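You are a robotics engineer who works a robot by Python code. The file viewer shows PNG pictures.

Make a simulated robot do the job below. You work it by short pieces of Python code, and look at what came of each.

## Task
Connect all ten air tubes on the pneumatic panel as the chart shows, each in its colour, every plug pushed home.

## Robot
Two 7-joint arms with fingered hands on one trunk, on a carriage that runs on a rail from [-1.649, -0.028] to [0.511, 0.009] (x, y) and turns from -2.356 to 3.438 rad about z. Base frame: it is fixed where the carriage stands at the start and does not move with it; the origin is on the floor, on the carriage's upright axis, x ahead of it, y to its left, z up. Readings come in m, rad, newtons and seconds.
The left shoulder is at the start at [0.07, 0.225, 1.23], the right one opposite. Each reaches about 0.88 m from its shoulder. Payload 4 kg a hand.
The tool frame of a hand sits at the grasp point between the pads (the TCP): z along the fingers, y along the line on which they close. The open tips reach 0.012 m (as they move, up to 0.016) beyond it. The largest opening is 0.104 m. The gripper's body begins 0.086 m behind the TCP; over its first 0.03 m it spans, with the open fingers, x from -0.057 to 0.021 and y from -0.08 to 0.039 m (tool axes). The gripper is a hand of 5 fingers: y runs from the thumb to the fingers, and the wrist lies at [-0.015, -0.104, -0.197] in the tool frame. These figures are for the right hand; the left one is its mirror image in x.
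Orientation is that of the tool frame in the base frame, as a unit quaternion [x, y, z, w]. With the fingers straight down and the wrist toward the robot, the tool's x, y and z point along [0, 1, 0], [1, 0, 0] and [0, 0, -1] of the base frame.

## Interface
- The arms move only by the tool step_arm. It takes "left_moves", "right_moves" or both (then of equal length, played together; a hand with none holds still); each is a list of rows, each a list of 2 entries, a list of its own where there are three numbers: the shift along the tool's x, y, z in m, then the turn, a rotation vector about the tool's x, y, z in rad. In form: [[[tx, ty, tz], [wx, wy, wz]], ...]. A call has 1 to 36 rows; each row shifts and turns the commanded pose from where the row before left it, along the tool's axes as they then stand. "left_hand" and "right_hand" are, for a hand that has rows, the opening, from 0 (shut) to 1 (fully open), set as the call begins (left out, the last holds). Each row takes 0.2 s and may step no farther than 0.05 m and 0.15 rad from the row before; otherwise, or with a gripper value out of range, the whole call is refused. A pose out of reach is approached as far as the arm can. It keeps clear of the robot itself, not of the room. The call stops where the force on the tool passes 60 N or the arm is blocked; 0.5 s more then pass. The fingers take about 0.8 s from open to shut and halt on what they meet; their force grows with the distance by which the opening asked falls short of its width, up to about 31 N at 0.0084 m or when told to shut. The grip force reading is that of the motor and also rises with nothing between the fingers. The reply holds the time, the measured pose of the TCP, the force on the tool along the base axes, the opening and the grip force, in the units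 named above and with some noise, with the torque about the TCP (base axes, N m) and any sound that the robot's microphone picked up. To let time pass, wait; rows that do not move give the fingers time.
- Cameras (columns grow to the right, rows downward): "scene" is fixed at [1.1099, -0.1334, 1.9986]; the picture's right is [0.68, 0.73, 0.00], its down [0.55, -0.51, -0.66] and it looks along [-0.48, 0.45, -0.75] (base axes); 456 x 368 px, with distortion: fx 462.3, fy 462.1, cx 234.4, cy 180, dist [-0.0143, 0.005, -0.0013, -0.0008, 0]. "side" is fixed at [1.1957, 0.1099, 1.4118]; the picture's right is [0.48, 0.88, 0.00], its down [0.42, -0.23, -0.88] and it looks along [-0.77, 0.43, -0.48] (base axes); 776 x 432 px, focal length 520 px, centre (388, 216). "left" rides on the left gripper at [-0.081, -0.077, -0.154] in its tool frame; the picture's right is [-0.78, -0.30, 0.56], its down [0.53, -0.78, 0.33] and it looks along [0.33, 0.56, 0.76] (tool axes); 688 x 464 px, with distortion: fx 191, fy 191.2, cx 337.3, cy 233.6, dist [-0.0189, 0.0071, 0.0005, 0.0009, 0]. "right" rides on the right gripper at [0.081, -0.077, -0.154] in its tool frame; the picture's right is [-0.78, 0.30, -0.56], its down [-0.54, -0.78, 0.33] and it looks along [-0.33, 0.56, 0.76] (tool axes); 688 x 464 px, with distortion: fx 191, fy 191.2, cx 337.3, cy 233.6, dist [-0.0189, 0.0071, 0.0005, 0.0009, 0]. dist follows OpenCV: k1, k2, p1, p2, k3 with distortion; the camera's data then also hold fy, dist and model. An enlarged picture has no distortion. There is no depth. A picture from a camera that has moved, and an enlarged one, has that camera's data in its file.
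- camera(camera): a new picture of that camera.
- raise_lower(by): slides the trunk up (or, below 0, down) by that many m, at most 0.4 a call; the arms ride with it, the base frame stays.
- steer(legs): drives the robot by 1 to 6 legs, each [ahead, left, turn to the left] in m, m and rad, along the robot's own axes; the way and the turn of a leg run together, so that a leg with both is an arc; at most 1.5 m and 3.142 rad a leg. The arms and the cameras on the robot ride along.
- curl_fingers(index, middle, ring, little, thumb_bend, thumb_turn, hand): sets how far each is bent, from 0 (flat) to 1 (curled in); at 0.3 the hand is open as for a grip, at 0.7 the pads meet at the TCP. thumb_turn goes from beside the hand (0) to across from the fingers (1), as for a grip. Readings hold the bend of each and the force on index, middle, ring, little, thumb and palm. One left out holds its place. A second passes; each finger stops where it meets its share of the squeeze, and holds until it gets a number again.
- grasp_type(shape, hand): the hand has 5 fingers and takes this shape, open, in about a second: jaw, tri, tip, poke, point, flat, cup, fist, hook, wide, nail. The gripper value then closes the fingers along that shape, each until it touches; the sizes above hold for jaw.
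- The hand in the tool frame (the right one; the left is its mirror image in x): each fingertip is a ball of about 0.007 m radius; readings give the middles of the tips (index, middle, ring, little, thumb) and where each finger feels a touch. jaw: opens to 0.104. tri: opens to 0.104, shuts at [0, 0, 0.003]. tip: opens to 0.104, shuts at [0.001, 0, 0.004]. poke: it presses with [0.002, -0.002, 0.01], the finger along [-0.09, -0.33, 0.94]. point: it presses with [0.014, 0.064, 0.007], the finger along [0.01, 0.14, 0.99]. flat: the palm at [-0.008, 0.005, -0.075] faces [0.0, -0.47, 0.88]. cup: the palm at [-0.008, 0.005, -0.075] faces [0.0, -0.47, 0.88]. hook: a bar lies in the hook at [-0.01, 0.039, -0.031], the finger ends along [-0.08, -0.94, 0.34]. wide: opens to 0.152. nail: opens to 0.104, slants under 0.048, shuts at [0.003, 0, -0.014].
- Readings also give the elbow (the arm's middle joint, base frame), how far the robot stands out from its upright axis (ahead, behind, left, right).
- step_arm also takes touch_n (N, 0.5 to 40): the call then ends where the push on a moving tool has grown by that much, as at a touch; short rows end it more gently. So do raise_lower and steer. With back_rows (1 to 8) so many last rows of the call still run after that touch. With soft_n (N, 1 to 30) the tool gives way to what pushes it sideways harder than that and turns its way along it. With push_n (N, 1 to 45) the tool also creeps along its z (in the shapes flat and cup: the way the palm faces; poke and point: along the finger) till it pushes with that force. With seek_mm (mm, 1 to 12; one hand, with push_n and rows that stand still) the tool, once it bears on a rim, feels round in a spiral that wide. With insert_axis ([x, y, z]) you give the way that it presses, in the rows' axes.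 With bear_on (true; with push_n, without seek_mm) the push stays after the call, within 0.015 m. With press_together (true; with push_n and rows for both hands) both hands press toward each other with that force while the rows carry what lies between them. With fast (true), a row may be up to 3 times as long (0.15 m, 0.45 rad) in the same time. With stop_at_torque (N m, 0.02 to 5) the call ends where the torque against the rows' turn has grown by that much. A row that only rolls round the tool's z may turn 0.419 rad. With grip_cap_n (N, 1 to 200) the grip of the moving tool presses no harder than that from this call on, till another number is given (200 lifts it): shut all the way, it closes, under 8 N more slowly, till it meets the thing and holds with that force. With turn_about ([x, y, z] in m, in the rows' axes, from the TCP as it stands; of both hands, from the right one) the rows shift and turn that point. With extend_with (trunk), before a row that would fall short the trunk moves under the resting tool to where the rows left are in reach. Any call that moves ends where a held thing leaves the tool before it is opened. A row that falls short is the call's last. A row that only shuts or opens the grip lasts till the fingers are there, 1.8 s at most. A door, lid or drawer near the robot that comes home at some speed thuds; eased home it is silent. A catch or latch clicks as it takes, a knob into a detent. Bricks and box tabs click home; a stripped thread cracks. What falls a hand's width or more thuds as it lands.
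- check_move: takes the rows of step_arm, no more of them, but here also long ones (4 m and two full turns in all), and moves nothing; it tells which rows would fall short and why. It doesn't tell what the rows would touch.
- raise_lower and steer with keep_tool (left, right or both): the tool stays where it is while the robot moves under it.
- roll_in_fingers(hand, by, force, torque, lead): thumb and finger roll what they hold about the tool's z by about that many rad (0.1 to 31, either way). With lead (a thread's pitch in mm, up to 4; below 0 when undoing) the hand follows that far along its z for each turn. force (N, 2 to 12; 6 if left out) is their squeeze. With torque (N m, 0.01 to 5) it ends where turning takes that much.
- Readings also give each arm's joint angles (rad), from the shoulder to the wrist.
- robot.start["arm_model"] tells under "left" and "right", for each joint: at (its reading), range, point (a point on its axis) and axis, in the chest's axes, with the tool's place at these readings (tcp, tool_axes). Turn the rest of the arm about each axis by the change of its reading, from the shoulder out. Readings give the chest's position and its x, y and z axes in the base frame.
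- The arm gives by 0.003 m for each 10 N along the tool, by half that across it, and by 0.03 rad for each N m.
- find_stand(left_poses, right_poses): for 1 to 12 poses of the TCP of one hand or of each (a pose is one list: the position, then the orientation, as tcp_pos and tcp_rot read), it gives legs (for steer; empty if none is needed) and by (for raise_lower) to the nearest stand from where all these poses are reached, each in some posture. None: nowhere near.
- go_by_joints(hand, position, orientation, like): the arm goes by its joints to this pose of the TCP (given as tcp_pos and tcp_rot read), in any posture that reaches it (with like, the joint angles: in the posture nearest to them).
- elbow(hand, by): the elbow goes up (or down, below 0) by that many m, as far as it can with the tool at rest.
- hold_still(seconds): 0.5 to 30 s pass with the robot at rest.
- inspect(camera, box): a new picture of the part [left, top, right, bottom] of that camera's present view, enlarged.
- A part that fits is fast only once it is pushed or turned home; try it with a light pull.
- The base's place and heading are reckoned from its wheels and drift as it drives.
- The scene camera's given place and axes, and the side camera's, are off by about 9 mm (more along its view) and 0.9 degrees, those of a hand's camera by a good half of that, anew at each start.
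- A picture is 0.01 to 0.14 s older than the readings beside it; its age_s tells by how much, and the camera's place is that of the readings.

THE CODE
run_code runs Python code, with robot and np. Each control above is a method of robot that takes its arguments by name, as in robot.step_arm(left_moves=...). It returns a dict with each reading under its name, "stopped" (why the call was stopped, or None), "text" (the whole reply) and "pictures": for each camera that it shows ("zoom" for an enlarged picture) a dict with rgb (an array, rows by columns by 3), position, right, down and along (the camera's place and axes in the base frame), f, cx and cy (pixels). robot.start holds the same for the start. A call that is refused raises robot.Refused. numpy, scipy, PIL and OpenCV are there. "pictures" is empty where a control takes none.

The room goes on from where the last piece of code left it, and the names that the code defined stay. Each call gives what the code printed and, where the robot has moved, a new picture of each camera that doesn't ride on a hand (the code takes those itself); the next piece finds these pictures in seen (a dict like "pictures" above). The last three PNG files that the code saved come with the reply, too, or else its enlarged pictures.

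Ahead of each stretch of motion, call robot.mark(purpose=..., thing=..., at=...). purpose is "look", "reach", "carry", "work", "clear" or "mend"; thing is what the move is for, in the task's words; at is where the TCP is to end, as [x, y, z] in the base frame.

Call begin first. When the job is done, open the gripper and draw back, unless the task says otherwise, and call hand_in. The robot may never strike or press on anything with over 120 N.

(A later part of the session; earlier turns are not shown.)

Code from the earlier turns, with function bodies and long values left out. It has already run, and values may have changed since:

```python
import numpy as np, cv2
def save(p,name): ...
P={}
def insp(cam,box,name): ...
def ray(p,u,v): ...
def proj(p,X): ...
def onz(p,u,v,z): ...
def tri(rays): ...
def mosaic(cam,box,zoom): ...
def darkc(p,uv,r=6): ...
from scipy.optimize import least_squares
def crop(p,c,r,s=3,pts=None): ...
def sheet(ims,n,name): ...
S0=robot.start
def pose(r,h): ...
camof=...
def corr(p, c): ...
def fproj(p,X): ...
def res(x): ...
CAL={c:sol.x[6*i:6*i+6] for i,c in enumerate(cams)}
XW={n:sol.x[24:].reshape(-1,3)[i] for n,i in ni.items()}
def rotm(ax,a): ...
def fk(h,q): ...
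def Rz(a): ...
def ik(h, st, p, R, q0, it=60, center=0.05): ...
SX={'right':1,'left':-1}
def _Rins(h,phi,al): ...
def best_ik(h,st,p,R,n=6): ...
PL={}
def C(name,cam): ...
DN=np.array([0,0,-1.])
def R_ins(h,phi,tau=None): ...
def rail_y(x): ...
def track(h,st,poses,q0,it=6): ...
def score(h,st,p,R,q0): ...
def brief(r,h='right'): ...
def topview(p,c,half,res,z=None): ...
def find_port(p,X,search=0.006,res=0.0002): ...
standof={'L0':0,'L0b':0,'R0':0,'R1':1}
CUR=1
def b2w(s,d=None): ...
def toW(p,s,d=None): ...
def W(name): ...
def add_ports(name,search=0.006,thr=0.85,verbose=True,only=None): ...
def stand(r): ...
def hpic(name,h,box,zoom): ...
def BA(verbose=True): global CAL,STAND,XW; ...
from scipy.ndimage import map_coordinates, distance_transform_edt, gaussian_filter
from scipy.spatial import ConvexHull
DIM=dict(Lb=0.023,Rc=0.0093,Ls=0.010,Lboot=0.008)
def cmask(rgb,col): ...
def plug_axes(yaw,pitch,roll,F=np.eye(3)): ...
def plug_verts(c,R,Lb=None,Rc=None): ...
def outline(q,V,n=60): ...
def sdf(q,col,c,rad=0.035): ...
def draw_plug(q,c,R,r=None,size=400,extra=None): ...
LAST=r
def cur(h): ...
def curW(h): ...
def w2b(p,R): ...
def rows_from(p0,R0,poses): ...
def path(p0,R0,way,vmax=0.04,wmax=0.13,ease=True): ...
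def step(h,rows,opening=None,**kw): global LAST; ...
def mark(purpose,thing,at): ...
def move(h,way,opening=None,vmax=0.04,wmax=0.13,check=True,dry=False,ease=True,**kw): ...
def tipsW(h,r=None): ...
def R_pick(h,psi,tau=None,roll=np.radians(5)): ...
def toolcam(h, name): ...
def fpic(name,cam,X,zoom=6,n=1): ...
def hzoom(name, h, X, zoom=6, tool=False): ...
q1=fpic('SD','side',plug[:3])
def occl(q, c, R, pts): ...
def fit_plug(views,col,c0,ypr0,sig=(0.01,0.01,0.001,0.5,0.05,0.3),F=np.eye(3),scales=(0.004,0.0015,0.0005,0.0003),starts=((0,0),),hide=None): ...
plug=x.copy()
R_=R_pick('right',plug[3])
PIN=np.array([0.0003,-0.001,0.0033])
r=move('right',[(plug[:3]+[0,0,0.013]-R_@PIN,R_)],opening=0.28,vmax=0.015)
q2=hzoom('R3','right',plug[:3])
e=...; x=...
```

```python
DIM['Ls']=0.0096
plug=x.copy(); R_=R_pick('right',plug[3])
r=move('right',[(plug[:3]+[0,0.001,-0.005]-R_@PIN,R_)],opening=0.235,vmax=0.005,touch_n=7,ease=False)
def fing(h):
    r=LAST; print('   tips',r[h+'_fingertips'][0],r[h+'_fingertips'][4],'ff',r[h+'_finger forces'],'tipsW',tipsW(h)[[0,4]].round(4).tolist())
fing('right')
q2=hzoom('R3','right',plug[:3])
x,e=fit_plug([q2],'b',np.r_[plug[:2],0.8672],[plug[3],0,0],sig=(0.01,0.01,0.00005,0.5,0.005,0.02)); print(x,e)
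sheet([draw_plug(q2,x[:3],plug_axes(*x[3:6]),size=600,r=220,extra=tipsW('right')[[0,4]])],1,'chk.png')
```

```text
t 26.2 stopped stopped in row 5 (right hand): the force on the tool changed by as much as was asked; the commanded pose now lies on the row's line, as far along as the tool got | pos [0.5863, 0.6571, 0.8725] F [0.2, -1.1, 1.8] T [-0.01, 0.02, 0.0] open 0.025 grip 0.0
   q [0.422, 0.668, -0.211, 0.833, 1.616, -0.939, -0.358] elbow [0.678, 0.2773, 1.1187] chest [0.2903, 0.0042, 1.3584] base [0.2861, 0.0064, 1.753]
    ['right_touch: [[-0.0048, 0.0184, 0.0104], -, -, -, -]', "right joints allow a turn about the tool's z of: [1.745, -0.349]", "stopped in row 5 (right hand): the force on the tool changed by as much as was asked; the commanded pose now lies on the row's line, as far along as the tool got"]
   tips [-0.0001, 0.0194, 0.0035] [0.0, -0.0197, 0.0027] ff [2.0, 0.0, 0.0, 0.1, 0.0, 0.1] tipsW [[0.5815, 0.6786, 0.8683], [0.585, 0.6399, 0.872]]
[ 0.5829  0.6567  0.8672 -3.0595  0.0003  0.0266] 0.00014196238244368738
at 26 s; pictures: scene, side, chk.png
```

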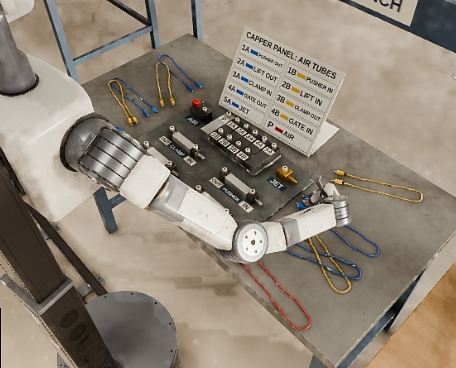

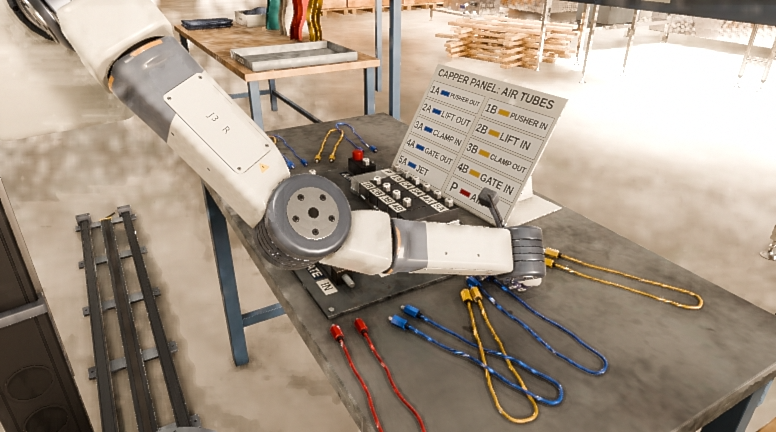

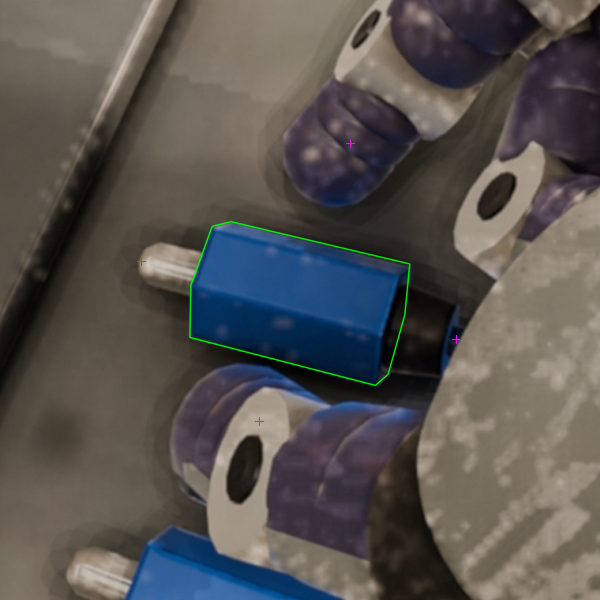

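```python
Z=[[0,0,0],[0,0,0]]
p0,R0=curW('right'); pin0=p0+R0@PIN
Rn=R_pick('right',plug[3],roll=np.radians(2.0))
rows=rows_from(p0,R0,[(pin0+[0,-0.001,-0.001]-Rn@PIN,Rn)])+[Z]*4
dn=[float(v) for v in Rn.T@DN]
r=step('right',rows,push_n=6,insert_axis=dn); fing('right')
```

```text
t 27.5 stopped None | pos [0.5866, 0.6562, 0.8735] F [-2.1, -0.3, 6.0] T [0.12, 0.01, 0.05] open 0.0244 grip 0.1
   q [0.403, 0.66, -0.182, 0.833, 1.644, -0.93, -0.421] elbow [0.6771, 0.2729, 1.1163] chest [0.2885, 0.0038, 1.359] base [0.286, 0.0064, 1.753]
    ['right_touch: [[-0.005, 0.0201, 0.0109], -, -, -, -]', "right joints allow a turn about the tool's z of: [1.92, -0.349]"]
   tips [-0.0001, 0.0194, 0.0035] [0.0, -0.0197, 0.0027] ff [6.9, 0.0, 0.0, 0.1, 0.1, 0.0] tipsW [[0.5816, 0.6779, 0.8701], [0.5855, 0.639, 0.8722]]
at 28 s; pictures: scene, side
```

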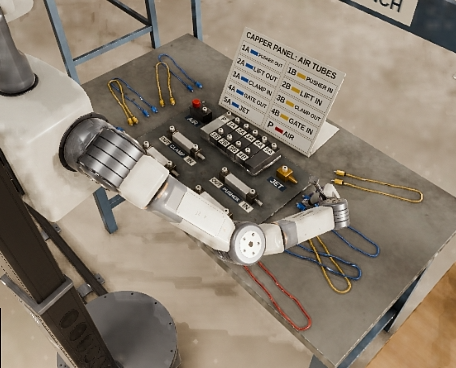

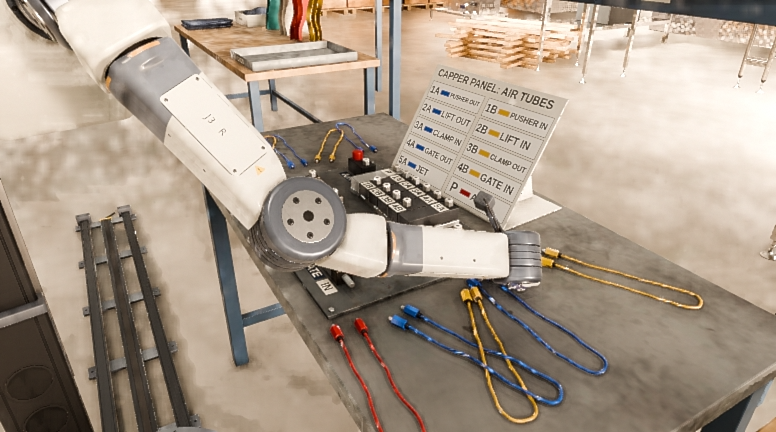

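```python
p0,R0=curW('right'); a=np.array([np.cos(plug[3]),np.sin(plug[3]),0]); 
tI=tipsW('right')[0]; Rr=rotm(a,np.radians(2.5)); Rr=Rr if (Rr@R0)[2,1]>R0[2,1] else Rr.T
rows=rows_from(p0,R0,[(tI+Rr@(p0-tI),Rr@R0)])+[Z]*6
r=step('right',rows,opening=0,grip_cap_n=8,push_n=6,insert_axis=dn); fing('right')
q2=hzoom('R3','right',plug[:3])
x,e=fit_plug([q2],'b',np.r_[plug[:2],0.8672],[plug[3],0,0],sig=(0.01,0.01,0.00005,0.5,0.005,0.3)); print(x,e)
sheet([draw_plug(q2,x[:3],plug_axes(*x[3:6]),size=700,r=200,extra=tipsW('right')[[0,4]])],1,'chk.png')
```

```text
t 29.5 stopped None | pos [0.5882, 0.6563, 0.8706] F [0.6, -0.9, 7.2] T [-0.01, 0.06, -0.01] open 0.0087 grip 8.0
   q [0.382, 0.651, -0.155, 0.843, 1.663, -0.911, -0.468] elbow [0.6792, 0.2672, 1.1148] chest [0.2889, 0.0038, 1.359] base [0.286, 0.0064, 1.753]
    ['right_touch: [[-0.0004, 0.0078, 0.0065], -, -, -, [-0.0018, -0.0086, 0.0062]]', "right joints allow a turn about the tool's z of: [1.92, -0.349]"]
   tips [0.0015, 0.0108, 0.0034] [0.0026, -0.0127, 0.0031] ff [9.8, 0.0, 0.0, 0.0, 9.2, 0.1] tipsW [[0.5829, 0.6694, 0.869], [0.5842, 0.646, 0.87]]
[ 0.582   0.6593  0.8672 -2.9405 -0.0003  0.1108] 0.000708144995278694
at 29 s; pictures: scene, side, chk.png
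```

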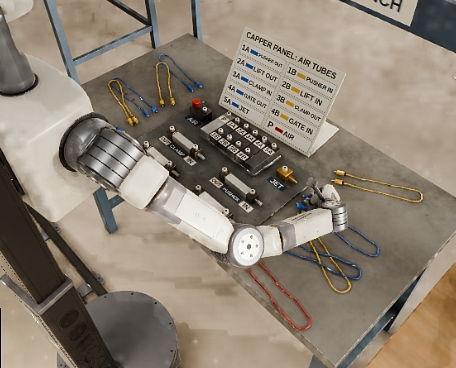

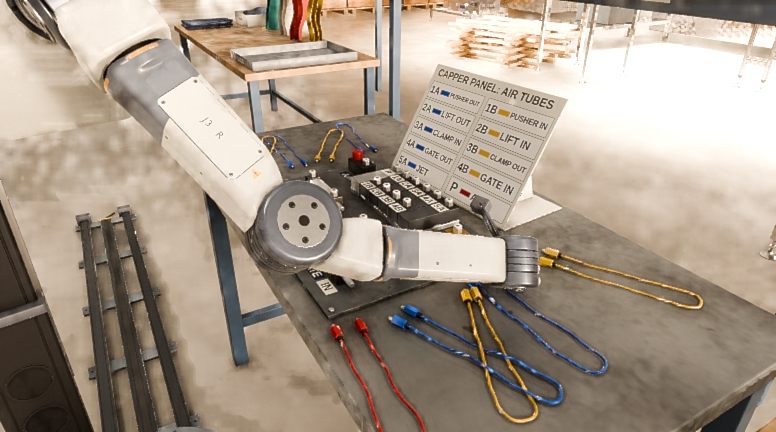

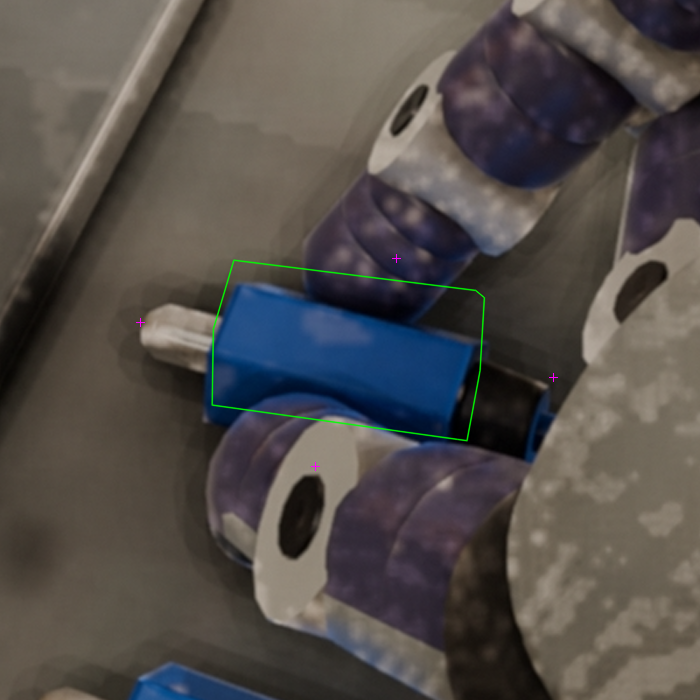

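```python
mark('carry','blue tube, plug to 5A',XW['5A']+[0,0,0.03])
p0,R0=curW('right')
poses=[(p0+[0,0,z],R0) for z in (0.004,0.010,0.018,0.025,0.028)]
r=step('right',rows_from(p0,R0,poses)); fing('right')
q2=hzoom('R3','right',np.array([0.003,0,0.005]),tool=True); save(q2,'a.png')
q1=fpic('SD','side',plug[:3]+[0,0,0.02]); save(q1,'b.png')
```

```text
t 31.1 stopped stopped in row 5 (right hand): the held thing left the tool; the commanded pose is now the measured one | pos [0.5878, 0.6558, 0.8941] F [0.0, 0.4, 0.5] T [0.02, 0.0, -0.01] open 0.0 grip 3.7
   q [0.347, 0.689, -0.154, 0.948, 1.644, -0.911, -0.375] elbow [0.6931, 0.2576, 1.116] chest [0.2886, 0.0056, 1.3589] base [0.286, 0.0064, 1.753]
    ["right joints allow a turn about the tool's z of: [2.094, -0.524]", 'stopped in row 5 (right hand): the held thing left the tool; the commanded pose is now the measured one']
   tips [0.0007, 0.0059, 0.0036] [-0.0002, -0.0076, 0.0024] ff [0.0, 0.1, 0.1, 0.0, 0.0, 0.0] tipsW [[0.5834, 0.6641, 0.8918], [0.586, 0.6508, 0.8921]]
at 31 s; pictures: scene, side, a.png, b.png
```

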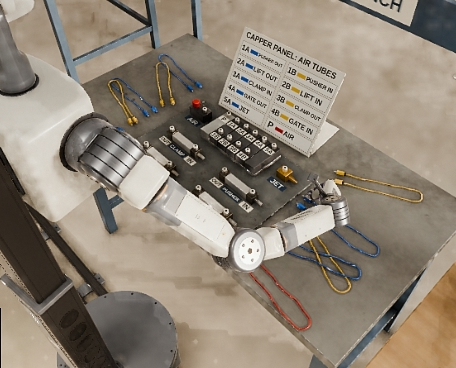

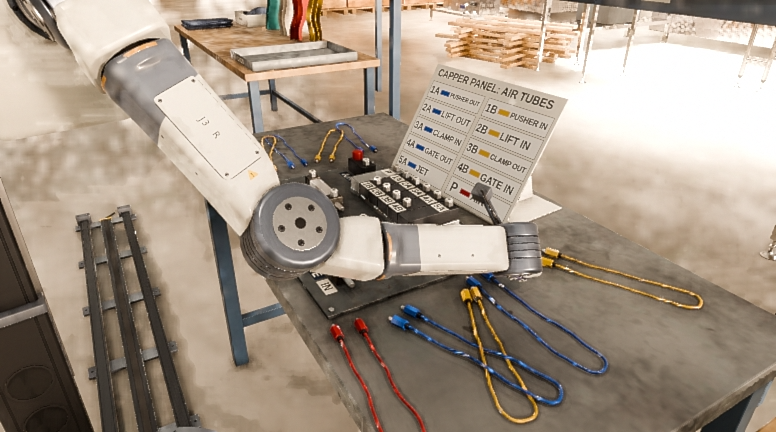

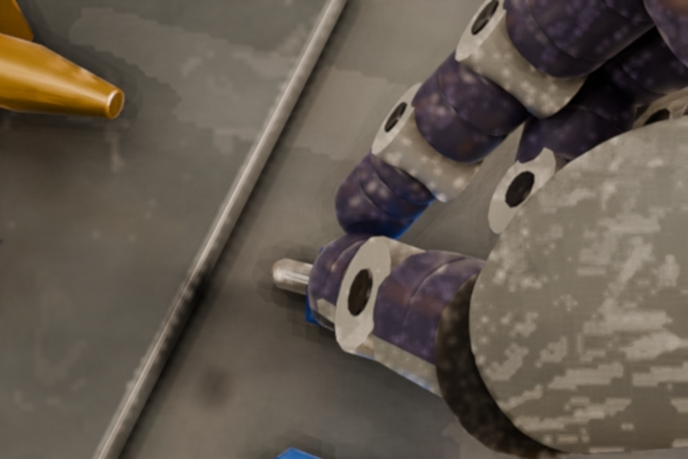

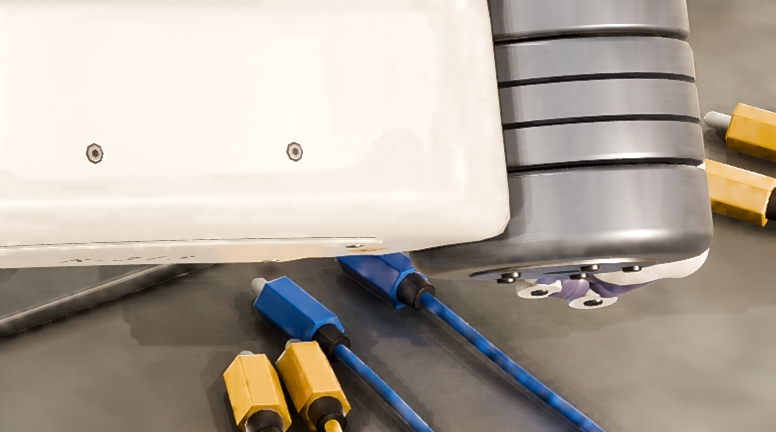

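```python
mark('mend','blue tube, plug for 5A (nail pinch)',plug[:3])
LAST=robot.grasp_type(shape='nail',hand='right'); brief(LAST); print(LAST['right_fingertips'],LAST['right_bend'])
p0,R0=curW('right'); pin0=p0+R0@PIN
Rn=R_pick('right',plug[3],tau=np.radians(30),roll=0)
r=move('right',[(pin0-Rn@np.array([0.002,0,-0.006]),Rn)],opening=0.26,wmax=0.05); print(r['right_fingertips'],r['right_bend']); print(tipsW('right'))
q2=hzoom('R3','right',np.array([0.003,0,0.0]),zoom=5,tool=True); save(q2,'a.png')
```

```text
t 31.9 stopped None | pos [0.5876, 0.6557, 0.8943] F [-0.2, 0.2, 0.3] T [0.02, 0.01, 0.0] open 0.0976 grip 0.1
   q [0.347, 0.689, -0.154, 0.948, 1.644, -0.911, -0.375] elbow [0.6873, 0.2579, 1.1173] chest [0.2886, 0.0053, 1.3589] base [0.286, 0.0064, 1.753]
[[-0.0002, 0.057, 0.0028], [-0.009, -0.004, -0.0464], [-0.0257, -0.0068, -0.0553], [-0.0361, -0.0084, -0.0622], [-0.0001, -0.0561, 0.0029]] [0.31, 0.93, 0.95, 0.96, 0.33, 0.97]
t 33.7 stopped None | pos [0.584, 0.6556, 0.8848] F [-0.9, -0.5, 0.4] T [0.03, -0.01, -0.03] open 0.0311 grip 1.8
   q [0.312, 0.733, -0.248, 1.107, 1.435, -0.789, -0.195] elbow [0.7029, 0.2488, 1.1226] chest [0.2887, 0.0053, 1.3589] base [0.286, 0.0064, 1.753]
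    ["right joints allow a turn about the tool's z of: [2.269, -0.698]"]
[[0.0027, 0.0187, -0.0138], [-0.0087, -0.0043, -0.0483], [-0.0249, -0.0067, -0.0554], [-0.0361, -0.0084, -0.0622], [0.0007, -0.0258, -0.0146]] [0.71, 0.93, 0.95, 0.97, 0.45, 1.0]
[[0.5859 0.6772 0.8982]
 [0.615  0.6566 0.9222]
 [0.6327 0.6557 0.9202]
 [0.6459 0.6551 0.9204]
 [0.5919 0.6331 0.8977]]
at 34 s; pictures: scene, side, a.png
```

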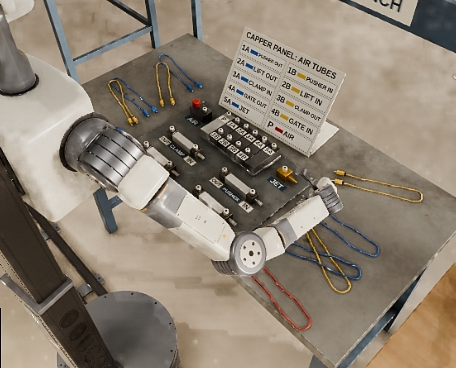

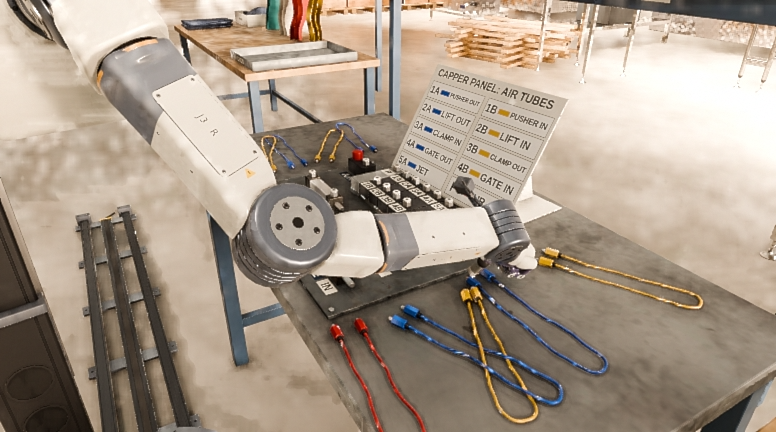

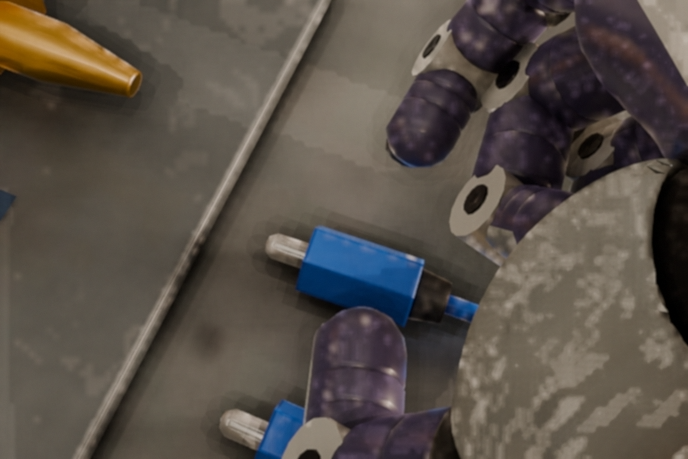

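```python
hpic('R3','right',[270,190,420,350],6); q=toolcam('right','R3'); save(q,'a.png')
q1=fpic('SD','side',plug[:3]+[0,0,0.03]); q0=fpic('SC','scene',plug[:3]+[0,0,0.03]); save(q1,'b.png'); save(q0,'c.png')
```

```text
at 34 s; pictures: a.png, b.png, c.png
```

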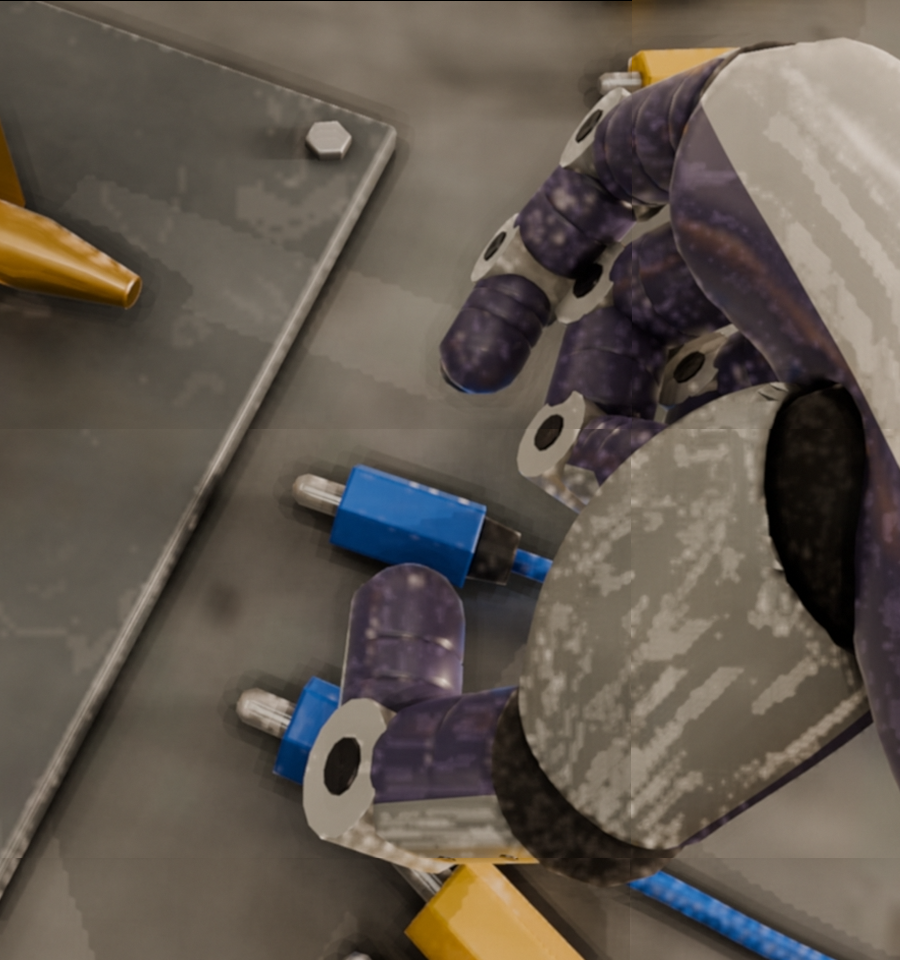

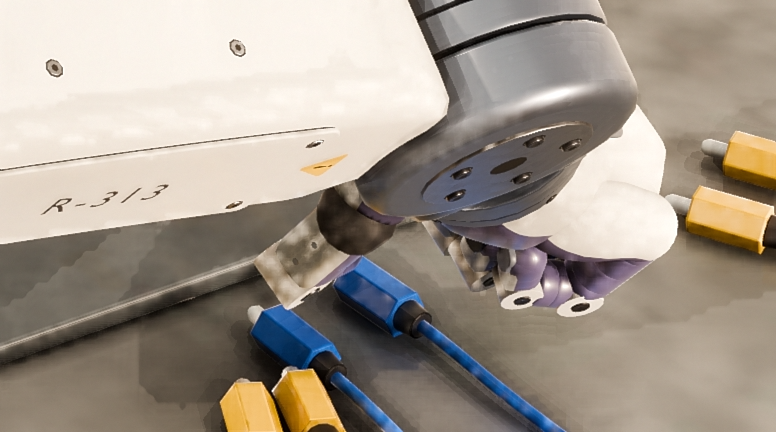

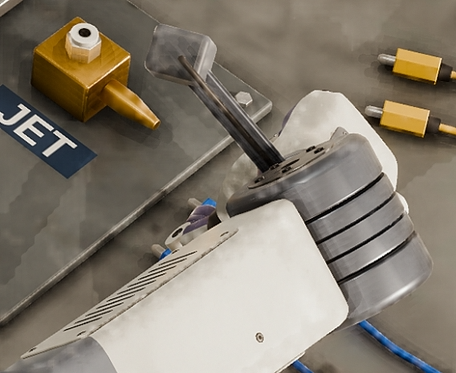

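```python
def onx(q,uv,x0):
    o,d=ray(q,*uv); return o+d*(x0-o[0])/d[0]
for n,uv,xs in [('thumb IP',(342,765),(0.008,0.011,0.014)),('thumb tip',(407,618),(0.0007,)),('idx DIP',(494,246),(0.010,0.012)),('idx PIP',(590,125),(0.013,)),('idx tip',(482,352),(0.0027,)),('mid DIP',(549,432),(-0.001,))]:
    print(n,[onx(q,uv,x0).round(4) for x0 in xs])
p,R=curW('right')
for n,uv in [('thumb IP corner a',(258,262)),('thumb IP corner b',(290,308)),('little PIP',(581,307)),('little DIP',(521,300))]:
    o,d=ray(q1,*uv); o=R.T@(o-p); d=R.T@d; print(n,o,d,[ (o+d*(x0-o[0])/d[0]).round(4) for x0 in ((0.008,0.011) if 'a' == n[-1] else (-0.008,-0.005) if 'b'==n[-1] else (-0.052,-0.047))])
```

```text
thumb IP [array([ 0.008 , -0.0503, -0.022 ]), array([ 0.011 , -0.0515, -0.0274]), array([ 0.014 , -0.0526, -0.0329])]
thumb tip [array([ 0.0007, -0.0272, -0.0136])]
idx DIP [array([ 0.01  ,  0.0313, -0.0209]), array([ 0.012 ,  0.0282, -0.0247])]
idx PIP [array([ 0.013 ,  0.0428, -0.0437])]
idx tip [array([ 0.0027,  0.017 , -0.0146])]
mid DIP [array([-0.001 , -0.0008, -0.0334])]
thumb IP corner a [-0.2168 -0.598  -0.7395] [0.2395 0.5816 0.7774] [array([ 0.008 , -0.0521, -0.0099]), array([ 0.011 , -0.0448, -0.0002])]
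thumb IP corner b [-0.2168 -0.598  -0.7395] [0.2226 0.5844 0.7803] [array([-0.008 , -0.0499, -0.0077]), array([-0.005 , -0.042 ,  0.0029])]
little PIP [-0.2168 -0.598  -0.7395] [0.1756 0.6484 0.7407] [array([-0.052 ,  0.0107, -0.0443]), array([-0.047 ,  0.0291, -0.0232])]
little DIP [-0.2168 -0.598  -0.7395] [0.1871 0.6366 0.7482] [array([-0.052 , -0.0371, -0.0803]), array([-0.047 , -0.0201, -0.0603])]
at 34 s; pictures: none, as the robot has not moved
```

```python
def locate(h,col,c,yaw,z=0.8672,show=True,name='R3',size=600,**kw):
    q=hzoom(name,h,c)
    x,e=fit_plug([q],col,np.r_[c[:2],z],[yaw,0,0],sig=(0.01,0.01,0.00005,0.5,0.005,0.02),starts=((0,0),(0.15,0),(-0.15,0)),**kw); print('plug',x,'yaw',np.degrees(x[3]).round(1),'err',round(e,5))
    if show: sheet([draw_plug(q,x[:3],plug_axes(*x[3:6]),size=size,r=230,extra=tipsW(h)[[0,4]])],1,'chk.png')
    return x
def cmask(rgb,col):
    hsv=cv2.cvtColor(rgb,cv2.COLOR_RGB2HSV).astype(int);H,S,V=hsv[...,0],hsv[...,1],hsv[...,2]
    if col=='b': m=(H>98)&(H<112)&(S>90)&(V>30)
    elif col=='y': m=(H>14)&(H<30)&(S>95)&(V>60)
    else: m=((H<8)|(H>172))&(S>110)&(V>50)
    return cv2.morphologyEx(m.astype(np.uint8),cv2.MORPH_CLOSE,np.ones((3,3),np.uint8))>0
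x,e=fit_plug([W('SD')],'b',np.r_[0.591,0.621,0.8672],[PL['bB1'][1],0,0],sig=(0.01,0.01,0.00005,0.5,0.005,0.02),starts=((0,0),(0.15,0),(-0.15,0))); print(x,e)
plug=x; NAIL=np.array([0.002,-0.003,-0.014]); T1=np.radians(25)
R_=R_pick('right',plug[3],tau=T1,roll=0)
mark('reach','blue tube, plug for JET',plug[:3])
r=move('right',[(plug[:3]+[0,0,0.02]-R_@NAIL,R_)],opening=0.23,vmax=0.02); fing('right')
plug=locate('right','b',plug[:3],plug[3])
```

```text
[ 0.5925  0.6176  0.8672 -3.1132  0.     -0.0142] 0.0004744811274934565
t 34.9 stopped None | pos [0.5892, 0.6164, 0.8733] F [1.0, 0.0, 0.2] T [0.0, -0.01, -0.02] open 0.0236 grip 0.1
   q [0.138, 0.806, -0.251, 1.326, 1.244, -0.675, 0.063] elbow [0.7274, 0.207, 1.1228] chest [0.2886, 0.0053, 1.3589] base [0.286, 0.0064, 1.753]
    ["right joints allow a turn about the tool's z of: [2.618, -1.222]"]
   tips [0.0019, 0.0187, -0.0143] [0.0007, -0.0206, -0.0153] ff [0.0, 0.1, 0.0, 0.1, 0.0, 0.1] tipsW [[0.592, 0.6379, 0.8871], [0.5948, 0.5986, 0.8874]]
plug [ 0.5914  0.6204  0.8672 -3.1277 -0.0002  0.0229] yaw -179.2 err 0.00034
at 35 s; pictures: scene, side, chk.png
```

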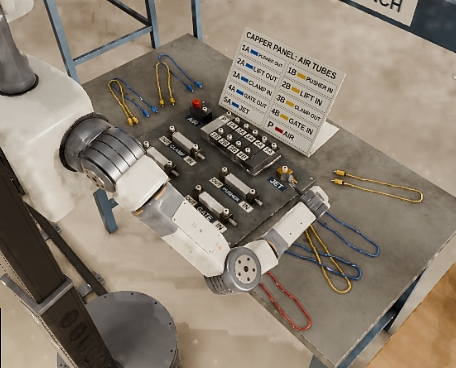

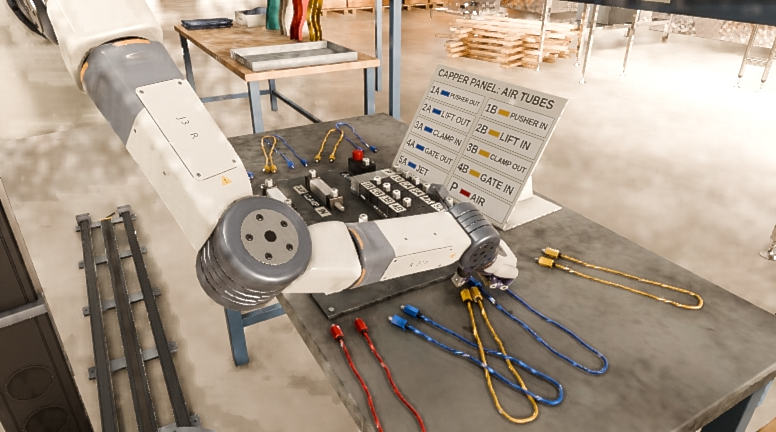

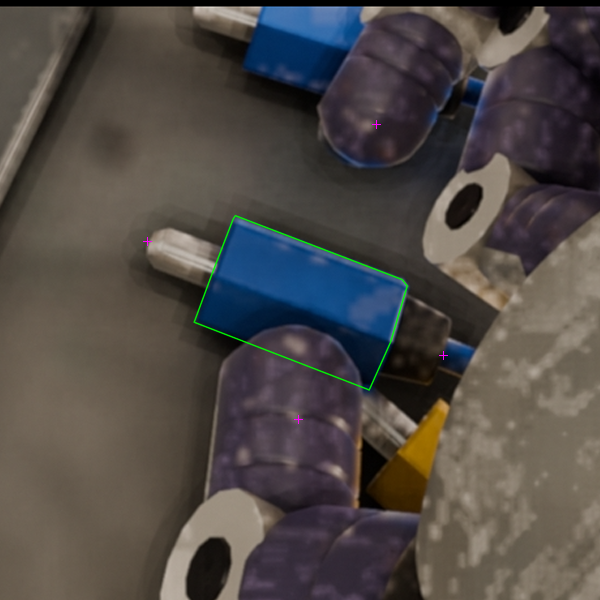

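```python
NAIL=np.array([0.0013,0.0003,-0.0147])
R_=R_pick('right',plug[3],tau=T1,roll=0)
r=move('right',[(plug[:3]+[-0.0015,0.0,0.009]-R_@NAIL,R_),(plug[:3]+[-0.0015,0,-0.004]-R_@NAIL,R_)],vmax=0.005,touch_n=4,ease=False); fing('right')
x=locate('right','b',plug[:3],plug[3])
```

```text
t 36.4 stopped stopped in row 5 (right hand): the force on the tool changed by as much as was asked; the commanded pose now lies on the row's line, as far along as the tool got | pos [0.5862, 0.6192, 0.865] F [-0.3, 0.4, 1.2] T [0.02, 0.02, 0.0] open 0.024 grip 0.1
   q [0.148, 0.785, -0.264, 1.309, 1.21, -0.663, 0.086] elbow [0.7202, 0.2099, 1.1191] chest [0.2886, 0.0052, 1.3589] base [0.2861, 0.0064, 1.753]
    ['right_touch: [[-0.0036, 0.0353, -0.0151], -, -, -, -]', "right joints allow a turn about the tool's z of: [2.443, -1.222]", "stopped in row 5 (right hand): the force on the tool changed by as much as was asked; the commanded pose now lies on the row's line, as far along as the tool got"]
   tips [0.003, 0.0192, -0.0137] [0.0007, -0.0206, -0.0153] ff [1.1, 0.0, 0.0, 0.1, 0.0, 0.0] tipsW [[0.5879, 0.6411, 0.8786], [0.5912, 0.6014, 0.8793]]
plug [ 0.5911  0.6174  0.8672 -3.1255  0.0004  0.0169] yaw -179.1 err 0.00038
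at 36 s; pictures: scene, side, chk.png
```

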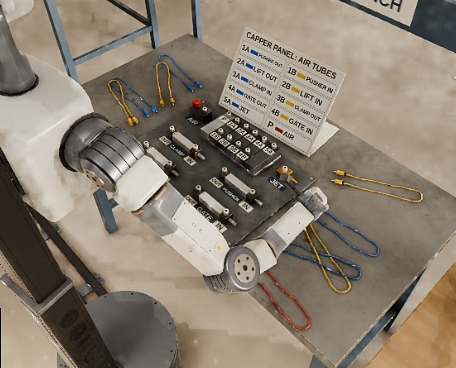

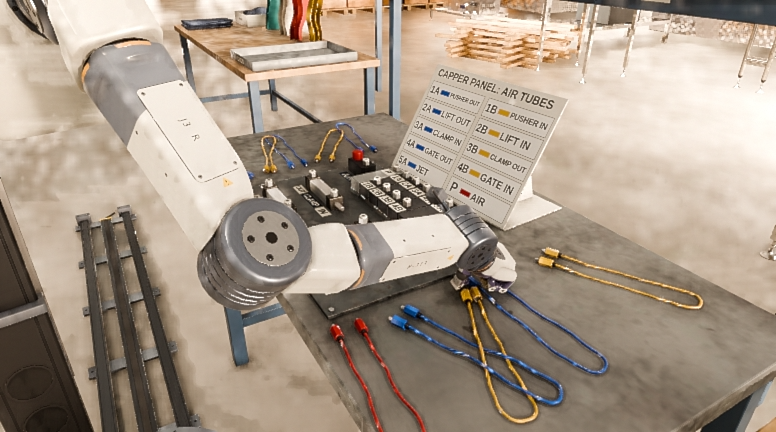

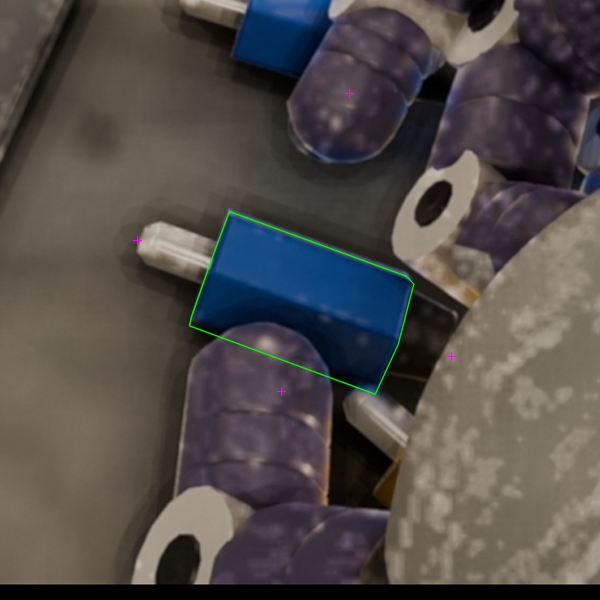

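```python
mark('mend','blue tube: move its other plug aside',plug[:3]+[0,0.02,0.01])
p0,R0=curW('right')
rows=rows_from(p0,R0,[(p0+[0,y,-0.0007],R0) for y in (0.003,0.006,0.009,0.011)])
r=step('right',rows,opening=0.42); fing('right')
q2=hzoom('R3','right',plug[:3]+[0,0.02,0],zoom=5); save(q2,'a.png')
```

```text
t 37.7 stopped None | pos [0.5866, 0.6295, 0.8623] F [0.5, -0.1, 0.1] T [-0.01, -0.01, -0.02] open 0.0438 grip 0.1
   q [0.19, 0.77, -0.274, 1.262, 1.22, -0.675, 0.056] elbow [0.717, 0.2211, 1.1236] chest [0.2886, 0.0055, 1.3589] base [0.286, 0.0064, 1.753]
    ["right joints allow a turn about the tool's z of: [2.443, -1.047]"]
   tips [0.0006, 0.0289, -0.0138] [0.001, -0.03, -0.0157] ff [0.0, 0.1, 0.1, 0.1, 0.1, 0.0] tipsW [[0.5904, 0.6612, 0.8749], [0.5916, 0.6023, 0.8772]]
at 38 s; pictures: scene, side, a.png
```

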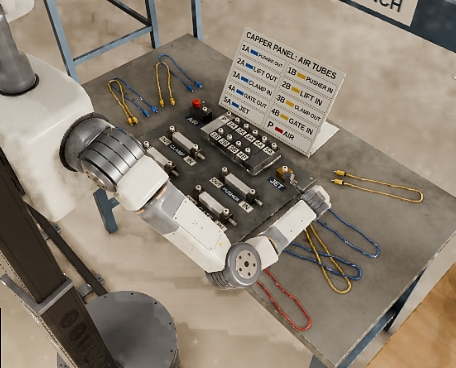

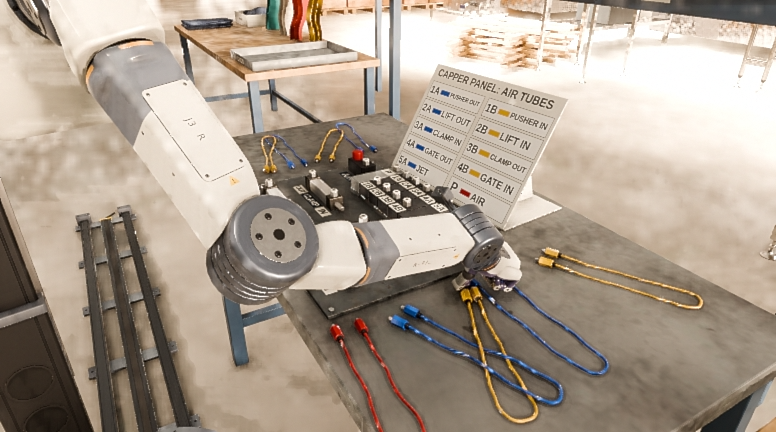

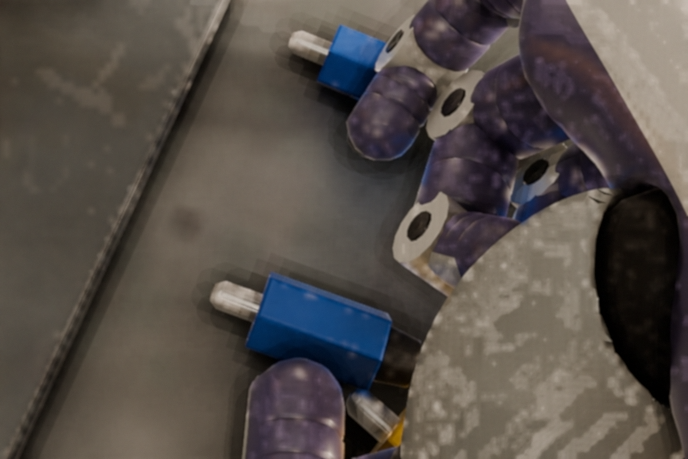

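```python
x=locate('right','b',plug[:3],plug[3],show=False)
plug=x; mark('reach','blue tube, plug for JET',plug[:3])
r=move('right',[(plug[:3]+[-0.0015,0.0,0.007]-R_@NAIL,R_),(plug[:3]+[-0.0015,0,-0.004]-R_@NAIL,R_)],opening=0.26,vmax=0.004,touch_n=4,ease=False); fing('right')
x=locate('right','b',plug[:3],plug[3])
```

```text
plug [ 0.592   0.6187  0.8672 -3.1352 -0.0008  0.0218] yaw -179.6 err 0.00035
t 39.9 stopped stopped in row 8 (right hand): the force on the tool changed by as much as was asked; the commanded pose now lies on the row's line, as far along as the tool got | pos [0.5866, 0.6157, 0.8544] F [0.3, 1.4, 0.5] T [-0.05, -0.03, 0.0] open 0.0282 grip 0.0
   q [0.136, 0.775, -0.258, 1.293, 1.229, -0.644, 0.052] elbow [0.7189, 0.2067, 1.1166] chest [0.2885, 0.0051, 1.3589] base [0.286, 0.0064, 1.753]
    ['right_touch: [-, [-0.0103, 0.0041, -0.0239], -, -, -]', "right joints allow a turn about the tool's z of: [2.443, -1.222]", "stopped in row 8 (right hand): the force on the tool changed by as much as was asked; the commanded pose now lies on the row's line, as far along as the tool got"]
   tips [0.0021, 0.0211, -0.0143] [0.0019, -0.0211, -0.0152] ff [0.0, 1.0, 0.1, 0.1, 0.1, 0.0] tipsW [[0.5895, 0.6395, 0.8682], [0.5906, 0.5973, 0.869]]
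plug [ 0.5888  0.6176  0.8672 -3.1255 -0.0002  0.0398] yaw -179.1 err 0.00026
at 40 s; pictures: scene, side, chk.png
```

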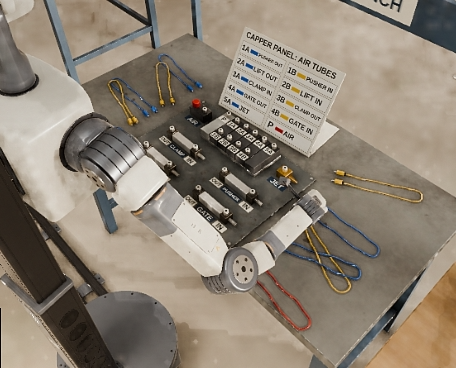

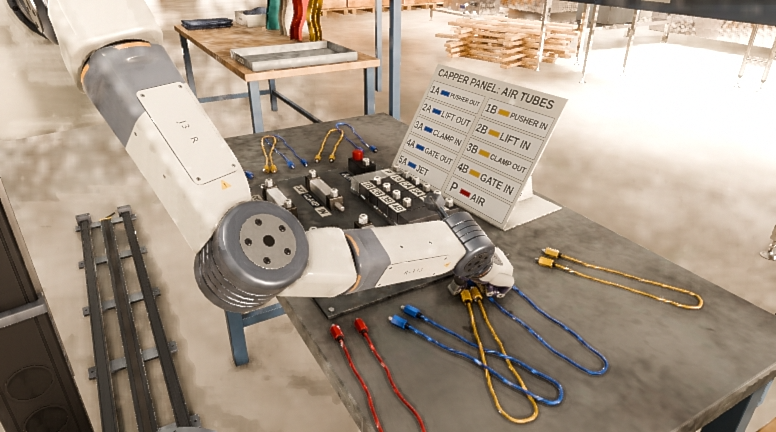

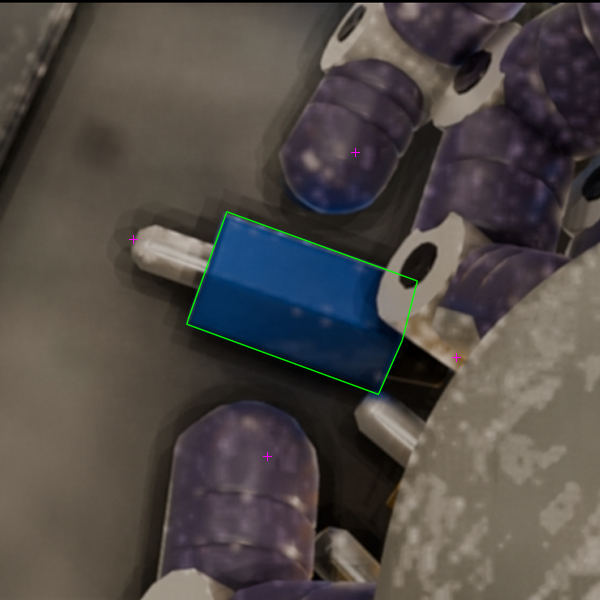

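```python
p0,R0=curW('right'); dn=[float(v) for v in R0.T@DN]
r=step('right',[Z]*7,opening=0,grip_cap_n=5,push_n=3,insert_axis=dn); fing('right')
q2=hzoom('R3','right',np.array([0.003,0,-0.012]),tool=True); save(q2,'a.png')
```

```text
t 43.2 stopped None | pos [0.586, 0.615, 0.8542] F [0.0, -0.8, 3.8] T [-0.01, 0.03, 0.01] open 0.0106 grip 4.8
   q [0.134, 0.773, -0.26, 1.292, 1.229, -0.641, 0.051] elbow [0.7188, 0.2043, 1.1179] chest [0.2885, 0.0042, 1.3603] base [0.286, 0.0064, 1.753]
    ['right_touch: [[0.0031, 0.0045, -0.0115], -, -, -, [0.0033, -0.0112, -0.012]]', "right joints allow a turn about the tool's z of: [2.443, -1.047]"]
   tips [0.0035, 0.0083, -0.0139] [0.002, -0.0179, -0.0149] ff [5.1, 0.1, 0.0, 0.0, 6.5, 0.0] tipsW [[0.5877, 0.626, 0.8683], [0.5898, 0.5998, 0.8686]]
at 43 s; pictures: scene, side, a.png
```

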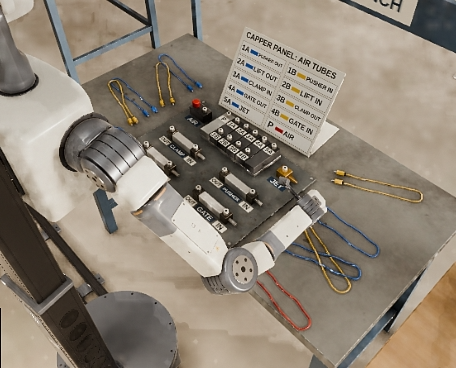

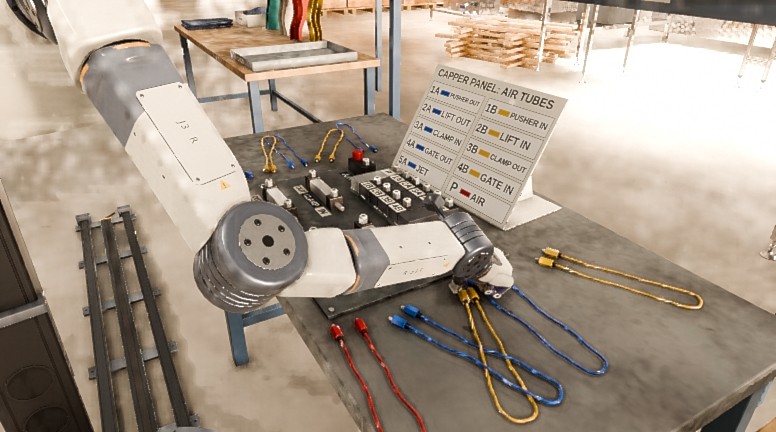

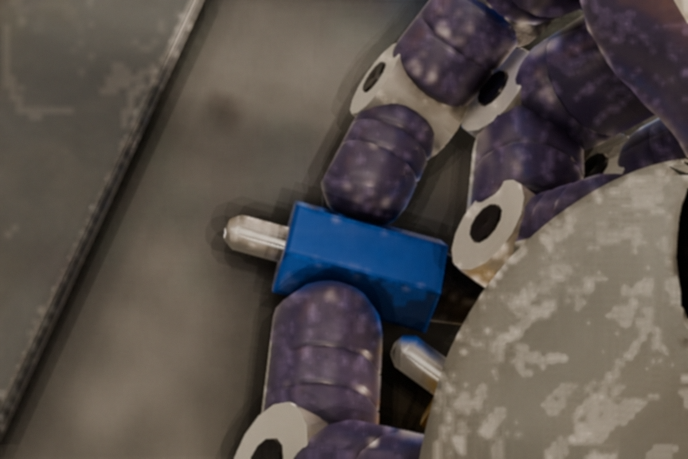

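```python
mark('carry','blue tube, plug to JET',XW['JET']+[0,0,0.03])
p0,R0=curW('right')
poses=[(p0+[0,0,z],R0) for z in (0.004,0.012,0.020,0.028,0.036,0.044)]
r=step('right',rows_from(p0,R0,poses)); fing('right')
q2=hzoom('R3','right',np.array([0.003,0,-0.012]),tool=True); save(q2,'a.png')
```

```text
t 44.9 stopped None | pos [0.5846, 0.615, 0.8964] F [-0.7, 0.2, -0.1] T [0.01, -0.02, 0.0] open 0.0078 grip 2.5
   q [0.11, 0.838, -0.23, 1.422, 1.178, -0.7, 0.187] elbow [0.7373, 0.2008, 1.1302] chest [0.2902, 0.0062, 1.3597] base [0.286, 0.0064, 1.753]
    ['right_touch: [[0.0022, 0.0038, -0.0098], -, -, -, [0.0045, -0.0107, -0.0093]]', "right joints allow a turn about the tool's z of: [2.618, -1.396]"]
   tips [0.0042, 0.0077, -0.0135] [0.002, -0.0179, -0.0149] ff [3.6, 0.0, 0.1, 0.0, 3.6, 0.0] tipsW [[0.5855, 0.6254, 0.9104], [0.5884, 0.5998, 0.9108]]
at 45 s; pictures: scene, side, a.png
```

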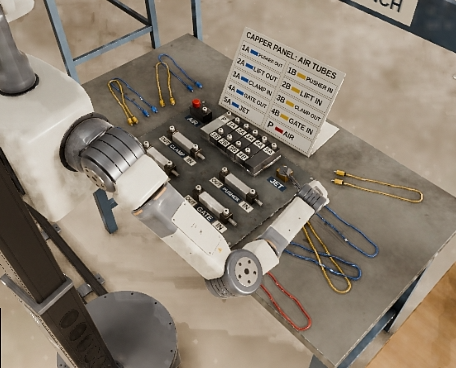

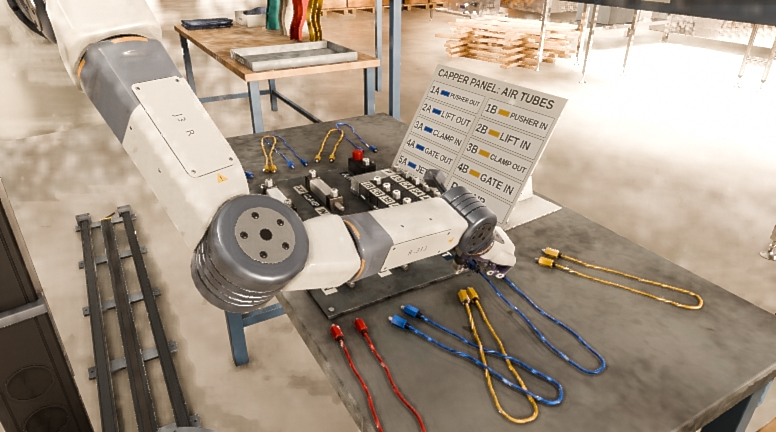

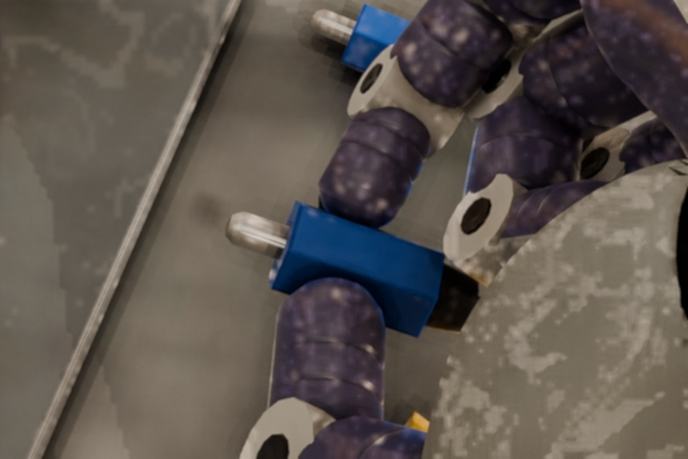

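```python
def hide_fingers(q,o):
    # outline points on or next to purple pads
    hsv=cv2.cvtColor(cv2.GaussianBlur(q['rgb'],(5,5),0),cv2.COLOR_RGB2HSV).astype(int)
    m=((hsv[...,0]>114)&(hsv[...,0]<165)&(hsv[...,1]>30)).astype(np.uint8)
    m=cv2.morphologyEx(m,cv2.MORPH_OPEN,np.ones((5,5),np.uint8)); m=cv2.dilate(m,np.ones((17,17),np.uint8))
    return map_coordinates(m,o.T[::-1],order=0,mode='nearest')>0
def Ftool(h,tau):
    return R_pick(h,0.0,tau=tau,roll=0).T
q=toolcam('right','R3'); Fp=Ftool('right',T1)
x,e=fit_plug([q],'b',np.array([0.002,-0.0035,-0.011]),[0,0,0],sig=(0.003,0.0003,0.003,0.2,0.3,0.6),F=Fp,starts=((0,0),(0,0.4),(0,-0.4)),hide=hide_fingers); print(x,e,np.degrees(x[3:]))
sheet([draw_plug(q,x[:3],plug_axes(*x[3:6],Fp),r=170,size=900,extra=np.array(r['right_fingertips'])[[0,4]])],1,'chk.png')
q1=fpic('SD','side',plug[:3]+[0,0,0.03],zoom=5); save(q1,'b.png')
```

```text
[-0.0033 -0.0037 -0.0063  0.0901 -0.147   0.0685] 0.00010286859402253264 [ 5.1599 -8.4205  3.9263]
at 45 s; pictures: chk.png, b.png
```

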